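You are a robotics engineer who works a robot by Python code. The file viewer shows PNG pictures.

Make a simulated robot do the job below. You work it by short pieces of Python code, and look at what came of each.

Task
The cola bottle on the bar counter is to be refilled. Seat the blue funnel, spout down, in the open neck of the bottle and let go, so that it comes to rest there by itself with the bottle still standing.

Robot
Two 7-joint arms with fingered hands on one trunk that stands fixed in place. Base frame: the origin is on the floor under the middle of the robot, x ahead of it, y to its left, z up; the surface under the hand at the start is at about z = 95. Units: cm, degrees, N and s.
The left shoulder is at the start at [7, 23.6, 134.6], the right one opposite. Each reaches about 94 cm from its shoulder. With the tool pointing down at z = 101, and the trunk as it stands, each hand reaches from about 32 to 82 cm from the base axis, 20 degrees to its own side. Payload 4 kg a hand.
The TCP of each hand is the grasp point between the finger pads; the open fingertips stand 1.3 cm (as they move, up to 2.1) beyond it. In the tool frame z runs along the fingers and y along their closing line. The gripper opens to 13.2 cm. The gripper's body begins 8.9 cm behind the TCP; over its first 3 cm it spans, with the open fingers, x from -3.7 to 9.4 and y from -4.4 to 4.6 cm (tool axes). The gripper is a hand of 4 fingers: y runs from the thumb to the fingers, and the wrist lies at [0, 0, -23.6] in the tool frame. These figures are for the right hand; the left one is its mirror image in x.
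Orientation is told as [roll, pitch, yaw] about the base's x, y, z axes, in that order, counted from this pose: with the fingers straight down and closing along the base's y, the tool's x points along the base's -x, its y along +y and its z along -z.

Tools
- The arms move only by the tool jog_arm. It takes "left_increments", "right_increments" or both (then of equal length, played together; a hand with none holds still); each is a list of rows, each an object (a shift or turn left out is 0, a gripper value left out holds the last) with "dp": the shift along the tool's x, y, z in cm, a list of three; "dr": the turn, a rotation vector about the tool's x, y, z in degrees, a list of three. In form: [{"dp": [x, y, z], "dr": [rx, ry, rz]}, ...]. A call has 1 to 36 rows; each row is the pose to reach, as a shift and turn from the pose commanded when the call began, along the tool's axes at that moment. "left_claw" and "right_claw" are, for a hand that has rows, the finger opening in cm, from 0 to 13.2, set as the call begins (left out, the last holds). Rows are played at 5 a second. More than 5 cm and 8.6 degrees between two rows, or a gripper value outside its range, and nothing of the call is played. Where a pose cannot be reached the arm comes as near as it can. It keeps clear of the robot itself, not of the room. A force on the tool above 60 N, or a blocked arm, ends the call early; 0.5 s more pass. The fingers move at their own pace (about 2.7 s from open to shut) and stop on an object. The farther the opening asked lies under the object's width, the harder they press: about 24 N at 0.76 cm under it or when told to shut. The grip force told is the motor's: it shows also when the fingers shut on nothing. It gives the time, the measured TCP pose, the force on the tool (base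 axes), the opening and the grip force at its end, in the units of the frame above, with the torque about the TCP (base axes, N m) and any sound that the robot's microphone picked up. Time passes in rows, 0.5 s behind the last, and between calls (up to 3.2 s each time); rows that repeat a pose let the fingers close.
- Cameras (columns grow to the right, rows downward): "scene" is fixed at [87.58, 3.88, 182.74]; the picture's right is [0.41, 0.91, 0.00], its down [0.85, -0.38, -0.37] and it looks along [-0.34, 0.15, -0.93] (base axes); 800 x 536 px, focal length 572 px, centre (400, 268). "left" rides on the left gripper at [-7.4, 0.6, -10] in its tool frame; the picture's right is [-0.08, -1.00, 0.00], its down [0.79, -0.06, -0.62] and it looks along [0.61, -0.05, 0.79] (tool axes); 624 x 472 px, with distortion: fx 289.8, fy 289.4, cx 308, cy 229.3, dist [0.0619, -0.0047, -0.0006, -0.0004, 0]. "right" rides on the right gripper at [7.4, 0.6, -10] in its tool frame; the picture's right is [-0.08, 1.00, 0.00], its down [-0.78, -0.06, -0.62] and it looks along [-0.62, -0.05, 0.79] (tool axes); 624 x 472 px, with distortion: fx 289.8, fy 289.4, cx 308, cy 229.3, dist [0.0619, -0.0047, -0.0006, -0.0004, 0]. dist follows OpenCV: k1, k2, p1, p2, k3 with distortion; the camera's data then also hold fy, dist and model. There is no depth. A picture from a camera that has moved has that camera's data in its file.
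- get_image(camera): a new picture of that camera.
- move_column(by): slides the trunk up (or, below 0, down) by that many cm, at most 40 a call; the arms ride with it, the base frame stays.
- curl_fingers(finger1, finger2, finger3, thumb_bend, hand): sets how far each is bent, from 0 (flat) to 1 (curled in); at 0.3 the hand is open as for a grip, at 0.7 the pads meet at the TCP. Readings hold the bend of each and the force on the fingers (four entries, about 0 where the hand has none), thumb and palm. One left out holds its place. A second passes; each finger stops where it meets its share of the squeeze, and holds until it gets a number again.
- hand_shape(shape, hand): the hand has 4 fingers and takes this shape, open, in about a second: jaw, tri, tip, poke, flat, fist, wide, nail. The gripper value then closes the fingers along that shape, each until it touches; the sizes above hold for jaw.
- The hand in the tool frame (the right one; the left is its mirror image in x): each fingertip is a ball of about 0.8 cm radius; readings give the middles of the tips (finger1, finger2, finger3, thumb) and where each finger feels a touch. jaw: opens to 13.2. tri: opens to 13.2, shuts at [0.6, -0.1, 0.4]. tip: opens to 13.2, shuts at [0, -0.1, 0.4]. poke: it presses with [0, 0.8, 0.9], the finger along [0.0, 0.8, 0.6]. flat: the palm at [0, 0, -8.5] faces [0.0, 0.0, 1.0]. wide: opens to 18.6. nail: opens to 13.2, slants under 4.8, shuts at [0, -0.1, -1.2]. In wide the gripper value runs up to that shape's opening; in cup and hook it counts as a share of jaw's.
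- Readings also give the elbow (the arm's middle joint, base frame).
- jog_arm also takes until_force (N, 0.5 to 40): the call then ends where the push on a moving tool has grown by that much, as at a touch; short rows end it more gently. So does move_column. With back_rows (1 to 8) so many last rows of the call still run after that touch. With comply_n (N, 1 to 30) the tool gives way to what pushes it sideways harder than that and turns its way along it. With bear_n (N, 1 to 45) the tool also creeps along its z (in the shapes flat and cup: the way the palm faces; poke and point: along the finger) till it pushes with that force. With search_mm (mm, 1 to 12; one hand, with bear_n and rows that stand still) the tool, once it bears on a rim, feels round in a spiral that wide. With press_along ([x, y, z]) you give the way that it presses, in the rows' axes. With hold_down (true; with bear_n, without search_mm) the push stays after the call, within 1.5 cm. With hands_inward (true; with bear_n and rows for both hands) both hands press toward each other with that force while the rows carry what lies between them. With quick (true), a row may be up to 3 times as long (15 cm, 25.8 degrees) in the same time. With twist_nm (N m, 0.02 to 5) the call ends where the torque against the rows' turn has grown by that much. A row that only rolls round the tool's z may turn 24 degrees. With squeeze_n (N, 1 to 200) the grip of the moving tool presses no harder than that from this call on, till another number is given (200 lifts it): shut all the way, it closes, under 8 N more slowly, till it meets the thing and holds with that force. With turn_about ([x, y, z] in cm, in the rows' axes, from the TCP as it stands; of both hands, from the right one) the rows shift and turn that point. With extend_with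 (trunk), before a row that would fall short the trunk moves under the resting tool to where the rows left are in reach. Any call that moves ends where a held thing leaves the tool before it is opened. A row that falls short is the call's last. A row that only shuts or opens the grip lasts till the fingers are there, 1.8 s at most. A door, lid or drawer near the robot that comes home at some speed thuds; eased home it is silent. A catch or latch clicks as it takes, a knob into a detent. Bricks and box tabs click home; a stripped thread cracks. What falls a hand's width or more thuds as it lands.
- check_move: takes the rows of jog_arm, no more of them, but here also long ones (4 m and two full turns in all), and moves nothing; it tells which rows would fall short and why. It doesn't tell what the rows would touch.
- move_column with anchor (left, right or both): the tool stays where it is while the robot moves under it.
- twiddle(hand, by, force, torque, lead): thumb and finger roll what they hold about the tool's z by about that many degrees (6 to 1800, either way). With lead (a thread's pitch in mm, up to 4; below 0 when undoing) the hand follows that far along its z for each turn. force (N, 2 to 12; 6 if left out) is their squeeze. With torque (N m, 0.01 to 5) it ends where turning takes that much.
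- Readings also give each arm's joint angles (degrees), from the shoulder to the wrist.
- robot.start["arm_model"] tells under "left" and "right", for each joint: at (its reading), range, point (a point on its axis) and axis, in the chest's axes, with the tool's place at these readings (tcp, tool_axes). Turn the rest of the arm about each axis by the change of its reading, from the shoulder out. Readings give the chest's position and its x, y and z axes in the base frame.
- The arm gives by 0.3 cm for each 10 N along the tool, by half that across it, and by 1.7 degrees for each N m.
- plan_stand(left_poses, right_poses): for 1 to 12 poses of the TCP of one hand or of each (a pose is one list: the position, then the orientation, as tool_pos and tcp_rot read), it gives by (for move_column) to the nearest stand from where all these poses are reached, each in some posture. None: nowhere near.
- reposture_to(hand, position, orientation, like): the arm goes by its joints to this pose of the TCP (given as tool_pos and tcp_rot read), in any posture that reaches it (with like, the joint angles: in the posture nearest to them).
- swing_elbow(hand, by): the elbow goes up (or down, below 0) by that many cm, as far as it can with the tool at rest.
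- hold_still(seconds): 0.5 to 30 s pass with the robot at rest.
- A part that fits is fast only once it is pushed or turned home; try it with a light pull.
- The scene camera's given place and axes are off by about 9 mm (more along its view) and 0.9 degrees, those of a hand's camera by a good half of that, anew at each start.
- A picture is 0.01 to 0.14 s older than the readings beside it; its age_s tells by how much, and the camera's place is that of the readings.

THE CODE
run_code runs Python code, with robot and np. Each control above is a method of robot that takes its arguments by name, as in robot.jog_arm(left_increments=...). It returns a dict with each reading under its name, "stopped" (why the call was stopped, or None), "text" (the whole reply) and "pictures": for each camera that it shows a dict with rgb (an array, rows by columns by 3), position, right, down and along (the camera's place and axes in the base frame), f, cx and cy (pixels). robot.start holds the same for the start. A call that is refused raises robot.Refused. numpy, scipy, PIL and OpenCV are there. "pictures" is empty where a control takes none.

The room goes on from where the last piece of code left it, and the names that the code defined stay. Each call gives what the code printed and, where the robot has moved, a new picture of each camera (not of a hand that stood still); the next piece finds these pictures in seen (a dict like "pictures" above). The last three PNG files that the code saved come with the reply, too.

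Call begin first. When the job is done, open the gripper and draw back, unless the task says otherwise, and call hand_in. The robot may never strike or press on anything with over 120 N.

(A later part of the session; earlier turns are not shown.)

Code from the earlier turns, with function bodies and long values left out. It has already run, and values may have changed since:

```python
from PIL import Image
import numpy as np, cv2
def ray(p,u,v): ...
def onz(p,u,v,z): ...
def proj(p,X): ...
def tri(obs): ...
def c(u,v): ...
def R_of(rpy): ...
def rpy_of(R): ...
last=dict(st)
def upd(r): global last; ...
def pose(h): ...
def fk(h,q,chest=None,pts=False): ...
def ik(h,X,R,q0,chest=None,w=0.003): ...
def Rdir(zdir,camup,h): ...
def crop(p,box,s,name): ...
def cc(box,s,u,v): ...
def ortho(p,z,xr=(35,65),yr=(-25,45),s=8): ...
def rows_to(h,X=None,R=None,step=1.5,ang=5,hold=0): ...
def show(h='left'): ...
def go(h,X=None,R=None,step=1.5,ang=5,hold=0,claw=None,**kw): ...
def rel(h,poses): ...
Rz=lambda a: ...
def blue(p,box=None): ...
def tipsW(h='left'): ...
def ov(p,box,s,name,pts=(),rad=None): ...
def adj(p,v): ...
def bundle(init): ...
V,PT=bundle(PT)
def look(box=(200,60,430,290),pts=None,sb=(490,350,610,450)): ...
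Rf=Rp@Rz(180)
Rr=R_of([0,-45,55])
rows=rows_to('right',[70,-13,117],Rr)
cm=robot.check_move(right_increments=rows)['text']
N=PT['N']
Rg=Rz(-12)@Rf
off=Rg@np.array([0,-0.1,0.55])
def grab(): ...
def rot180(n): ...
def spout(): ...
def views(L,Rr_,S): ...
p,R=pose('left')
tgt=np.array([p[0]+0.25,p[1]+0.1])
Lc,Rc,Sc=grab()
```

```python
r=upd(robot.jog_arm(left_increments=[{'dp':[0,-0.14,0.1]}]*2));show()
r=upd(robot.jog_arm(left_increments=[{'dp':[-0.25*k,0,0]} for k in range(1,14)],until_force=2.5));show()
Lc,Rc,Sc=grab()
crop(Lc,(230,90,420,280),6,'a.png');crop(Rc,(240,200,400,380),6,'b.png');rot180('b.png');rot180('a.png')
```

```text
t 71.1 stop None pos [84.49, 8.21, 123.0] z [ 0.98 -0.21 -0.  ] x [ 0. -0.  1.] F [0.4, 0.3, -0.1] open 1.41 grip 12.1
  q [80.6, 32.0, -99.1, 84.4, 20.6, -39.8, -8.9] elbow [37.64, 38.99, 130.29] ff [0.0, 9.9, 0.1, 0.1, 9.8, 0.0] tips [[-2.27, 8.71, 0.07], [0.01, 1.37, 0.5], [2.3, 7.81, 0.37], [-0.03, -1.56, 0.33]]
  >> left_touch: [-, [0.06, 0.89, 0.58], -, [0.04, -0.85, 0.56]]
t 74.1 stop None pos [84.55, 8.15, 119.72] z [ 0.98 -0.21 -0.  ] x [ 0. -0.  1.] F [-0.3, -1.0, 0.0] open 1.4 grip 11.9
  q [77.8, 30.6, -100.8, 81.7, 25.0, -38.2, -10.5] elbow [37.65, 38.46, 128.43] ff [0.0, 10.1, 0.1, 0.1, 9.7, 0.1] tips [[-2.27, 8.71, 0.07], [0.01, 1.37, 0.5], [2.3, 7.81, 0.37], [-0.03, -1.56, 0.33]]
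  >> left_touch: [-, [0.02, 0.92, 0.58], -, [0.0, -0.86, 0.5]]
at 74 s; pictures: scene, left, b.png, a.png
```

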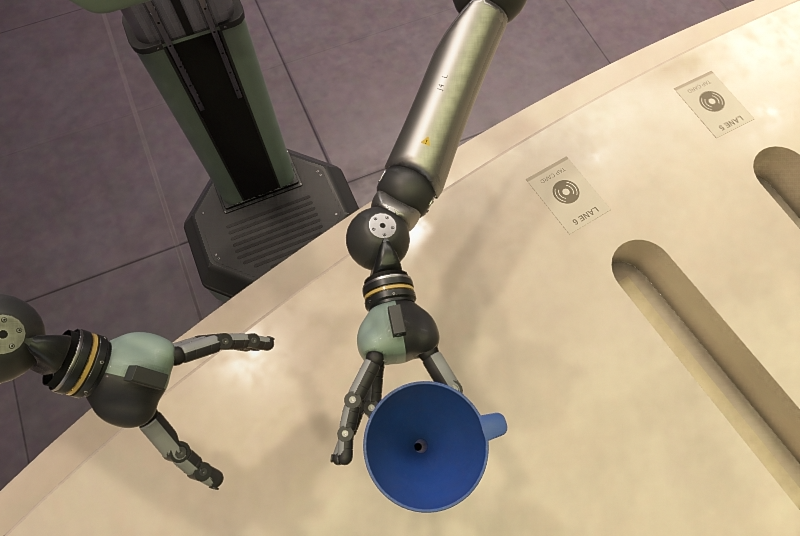

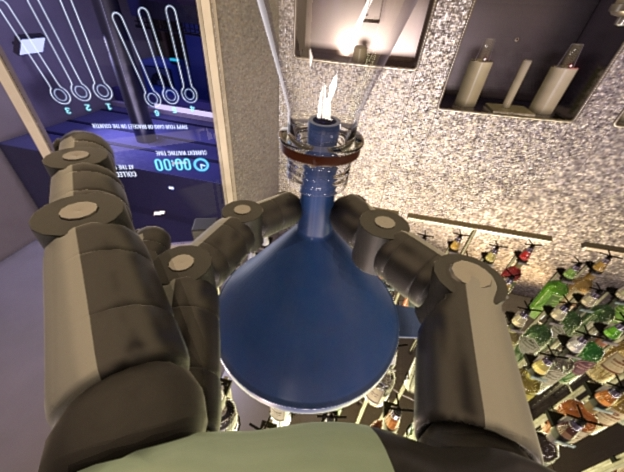

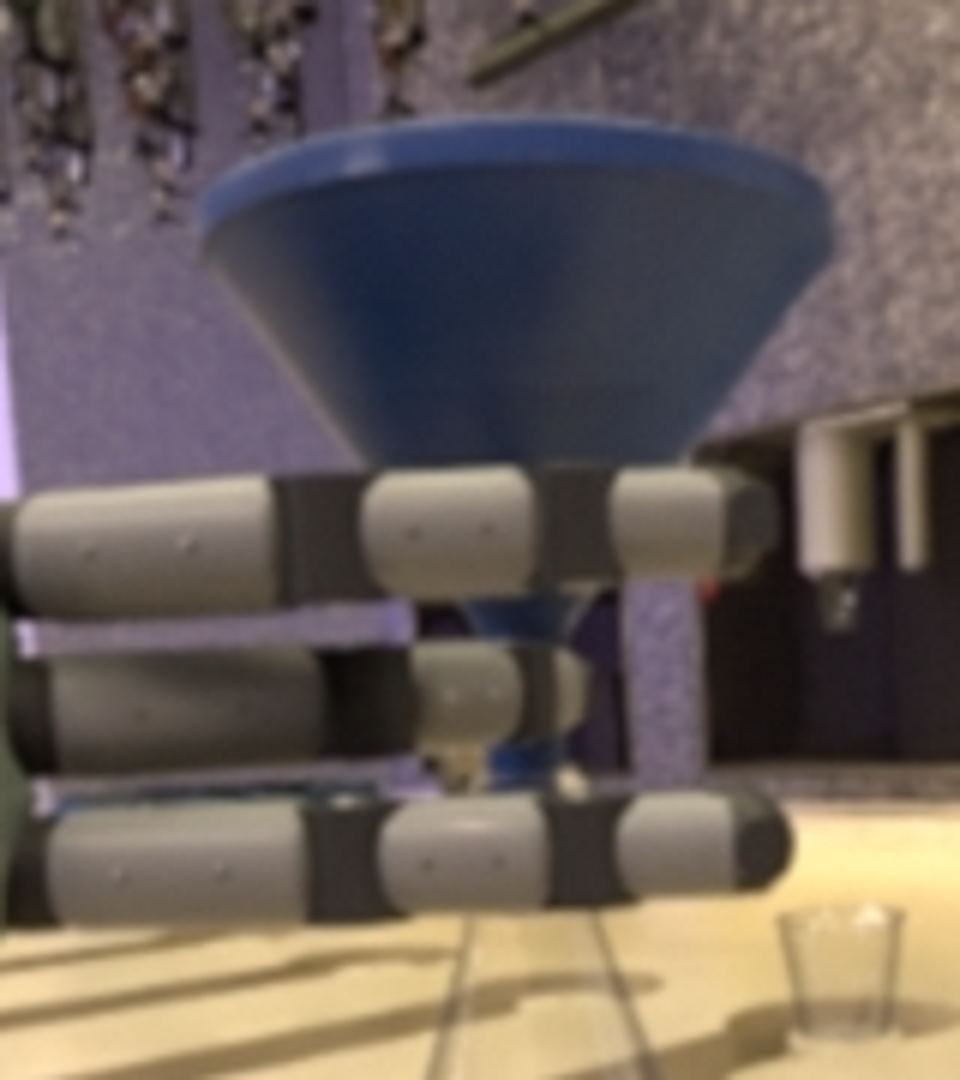

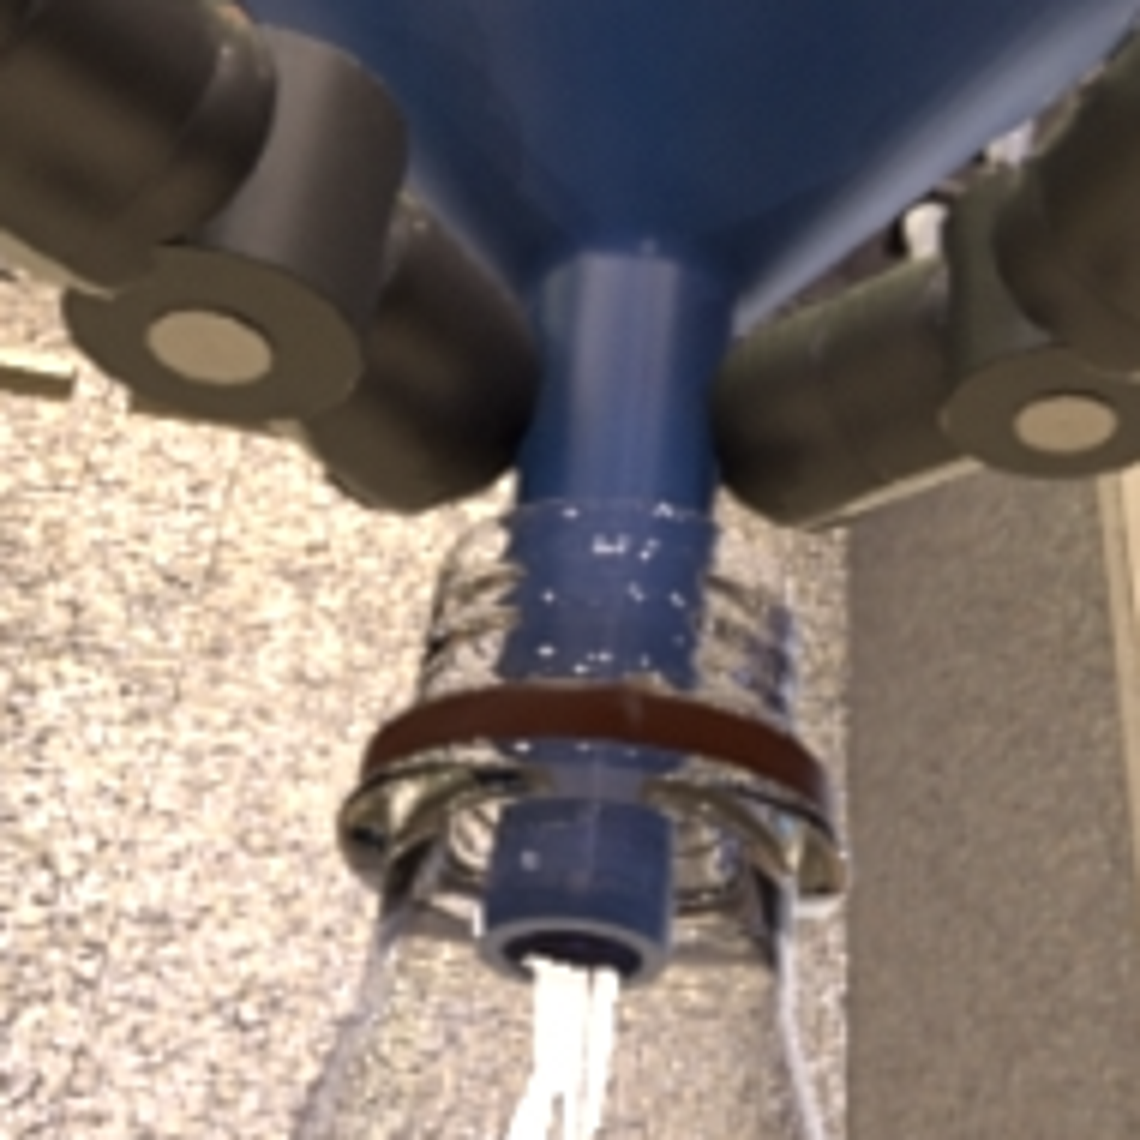

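```python
r=upd(robot.jog_arm(left_increments=[{'dp':[-0.1,0,0]},{'dp':[-0.2,0,0]}],until_force=2.5));show()
ims=[]
for o in (1.9,2.6,3.3,4.0,4.8,6.0):
    r=upd(robot.jog_arm(left_increments=[{}]*2,left_claw=o));print(o,last['left_opening'],last['left_finger forces'],last['stopped'],[l for l in r['text'].split('\n') if 'sound' in l.lower() or 'heard' in l.lower()])
    ims.append(robot.get_image(camera='left')['pictures']['left']['rgb'][60:440,170:450][::-1,::-1])
Image.fromarray(np.vstack([np.hstack(ims[:3]),np.hstack(ims[3:])])).save('a.png')
Rc=robot.get_image(camera='right')['pictures']['right'];crop(Rc,(220,20,420,380),3,'b.png');rot180('b.png')
show()
```

```text
t 74.8 stop None pos [84.55, 8.25, 119.52] z [ 0.98 -0.21 -0.  ] x [ 0. -0.  1.] F [0.2, 0.0, -0.1] open 1.4 grip 12.4
  q [77.5, 30.6, -100.9, 81.6, 25.3, -38.1, -10.7] elbow [37.56, 38.6, 128.04] ff [0.0, 10.1, 0.0, 0.0, 9.6, 0.0] tips [[-2.27, 8.71, 0.07], [0.01, 1.37, 0.5], [2.3, 7.81, 0.37], [-0.03, -1.56, 0.33]]
  >> left_touch: [-, [-0.01, 0.95, 0.62], -, [-0.03, -0.94, 0.46]]
1.9 1.95 [0.0, 0.2, 0.1, 0.0, 0.1, 0.0] None []
2.6 2.82 [0.1, 0.2, 0.1, 0.1, 0.1, 0.0] None []
3.3 3.31 [0.1, 0.1, 0.0, 0.1, 0.1, 0.0] None []
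4.0 3.98 [0.1, 0.1, 0.0, 0.0, 0.1, 0.0] None []
4.8 4.75 [0.0, 0.0, 0.0, 0.0, 0.1, 0.0] None []
6.0 5.9 [0.0, 0.0, 0.0, 0.0, 0.1, 0.1] None []
t 80.8 stop None pos [84.56, 8.26, 119.55] z [ 0.98 -0.21 -0.  ] x [ 0. -0.  1.] F [-0.7, -0.3, -0.4] open 5.9 grip 0.0
  q [77.5, 30.6, -100.9, 81.6, 25.4, -38.1, -10.7] elbow [37.69, 38.54, 128.32] ff [0.0, 0.0, 0.0, 0.0, 0.1, 0.1] tips [[-2.31, 10.08, -1.04], [0.07, 3.76, 0.48], [2.29, 9.86, -0.93], [0.03, -3.87, 0.38]]
at 81 s; pictures: scene, left, a.png, b.png
```

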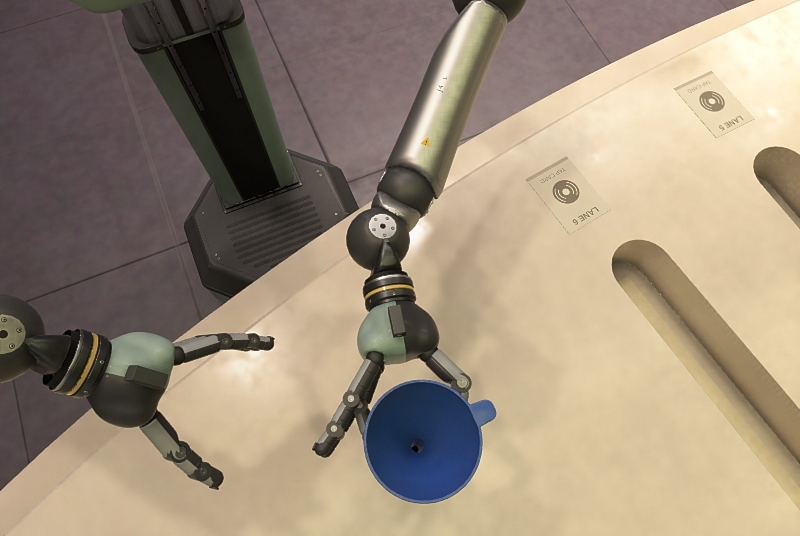

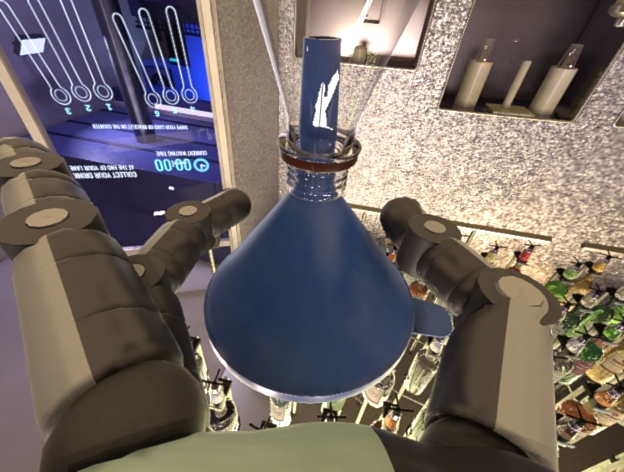

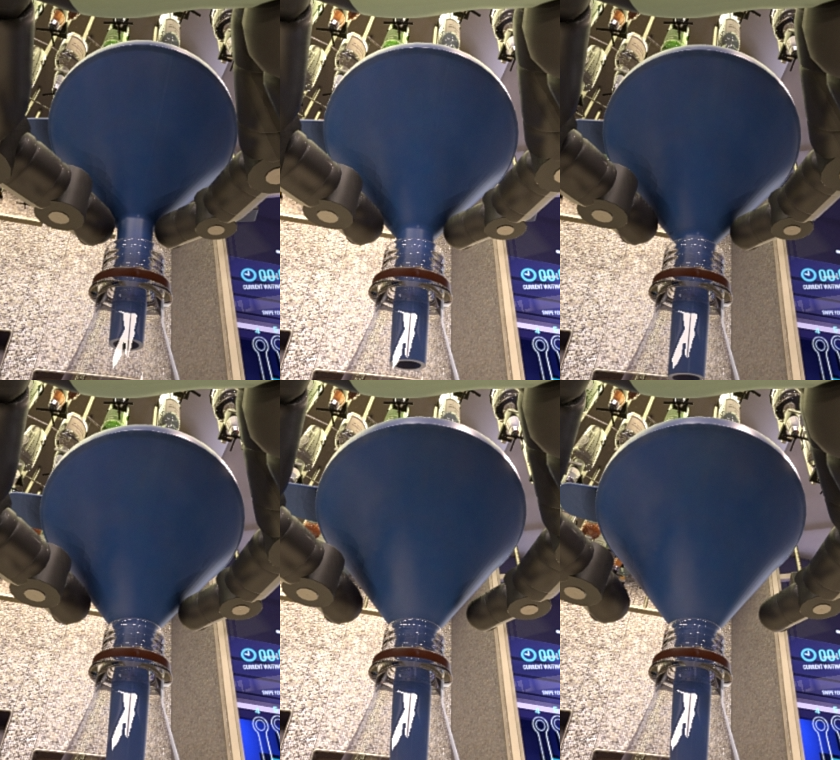

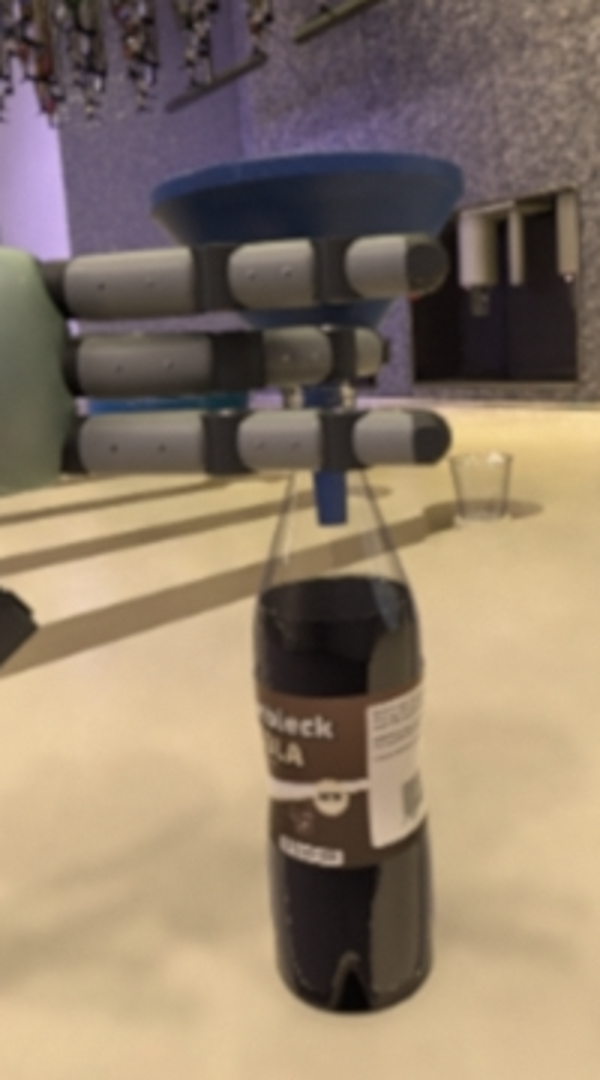

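```python
r=upd(robot.jog_arm(left_increments=[{}]*6,left_claw=11))
r=upd(robot.jog_arm(left_increments=[{'dp':[0,0,-1.0*k]} for k in range(1,19)]));show()
A=grab()
r=upd(robot.hold_still(seconds=4))
Bv=grab()
crop(Bv[1],(220,20,420,380),3,'a.png');rot180('a.png')
print(blue(A[2])[0],blue(Bv[2])[0])
r=go('right',[66,-19,121],Rr,hold=1)
```

```text
t 88.0 stop None pos [66.78, 11.7, 119.51] z [ 0.98 -0.21 -0.  ] x [ 0. -0.  1.] F [-0.9, -0.4, 0.9] open 11.1 grip 0.1
  q [74.5, 46.2, -111.3, 118.3, 56.9, -49.3, -39.9] elbow [31.91, 46.39, 127.94] ff [0.1, 0.1, 0.0, 0.0, 0.0, 0.1] tips [[-2.31, 10.08, -1.04], [0.01, 6.33, 0.57], [2.29, 9.86, -0.93], [-0.01, -6.4, 0.37]]
(array([  365,   381,   131,   122, 11484], dtype=int32), array([424.8 , 439.96])) (array([  365,   381,   131,   122, 11492], dtype=int32), array([424.79, 439.96]))
t 94.3 stop None pos [66.05, -18.95, 120.83] z [ 0.41  0.58 -0.7 ] x [-0.4  -0.57 -0.71] F [0.0, -1.0, -0.1] open 13.18 grip 0.0
  q [113.8, 56.6, -111.1, 98.6, -40.1, 19.3, -1.4] elbow [27.3, -51.0, 143.53] ff [0.0, 0.0, 0.0, 0.0, 0.0, 0.0] tips [[2.25, 7.4, 0.49], [-0.05, 7.4, 0.51], [-2.28, 7.37, 0.46], [0.05, -7.55, 0.32]]
at 94 s; pictures: scene, right, left, a.png
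```

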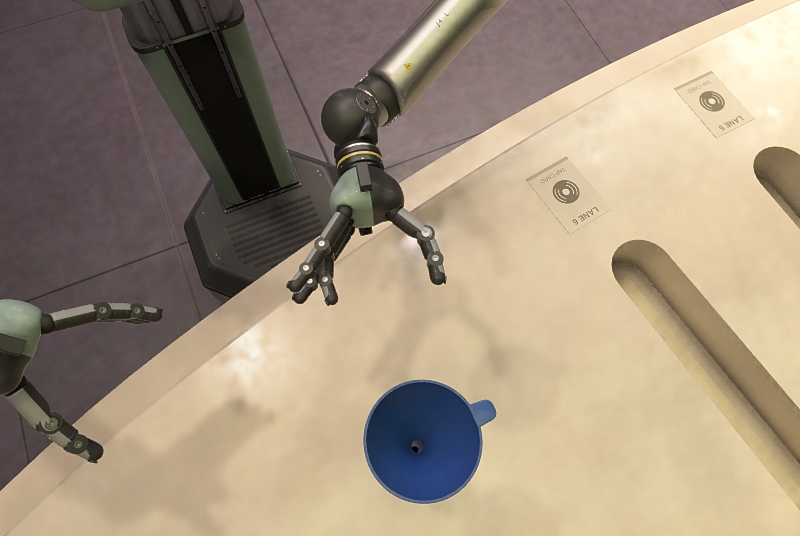

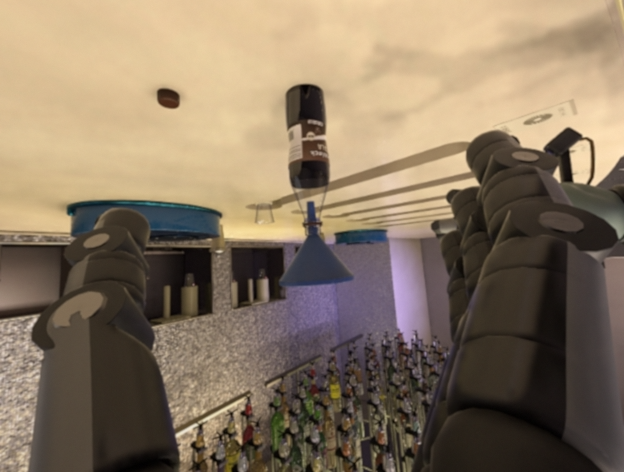

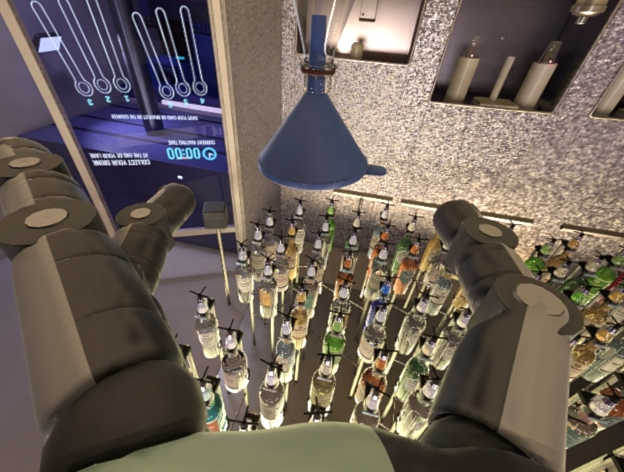

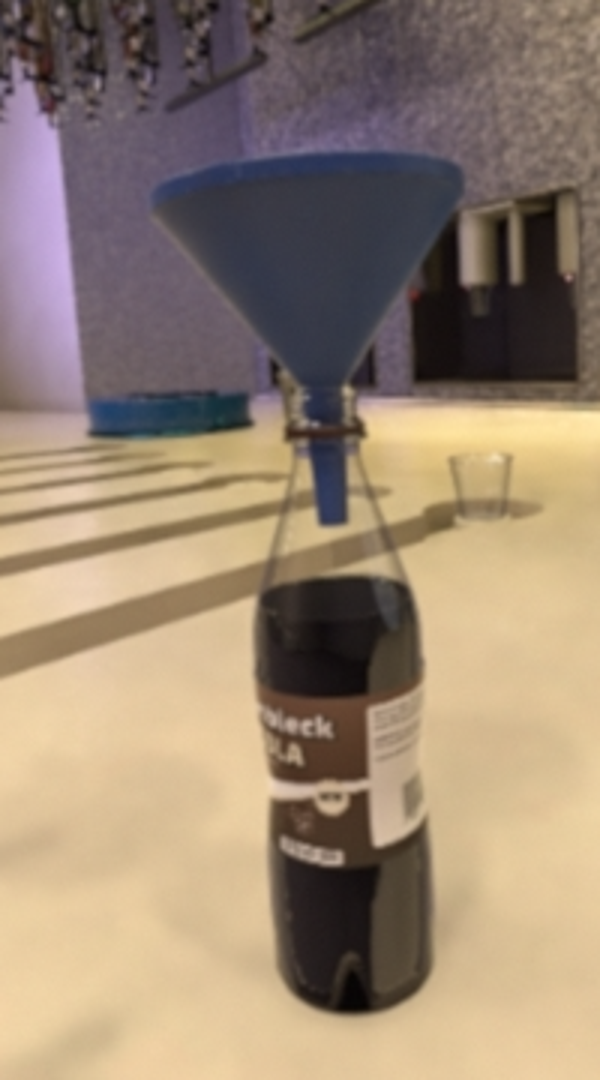

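Request:
hand_in()

```text
Handed in.
```

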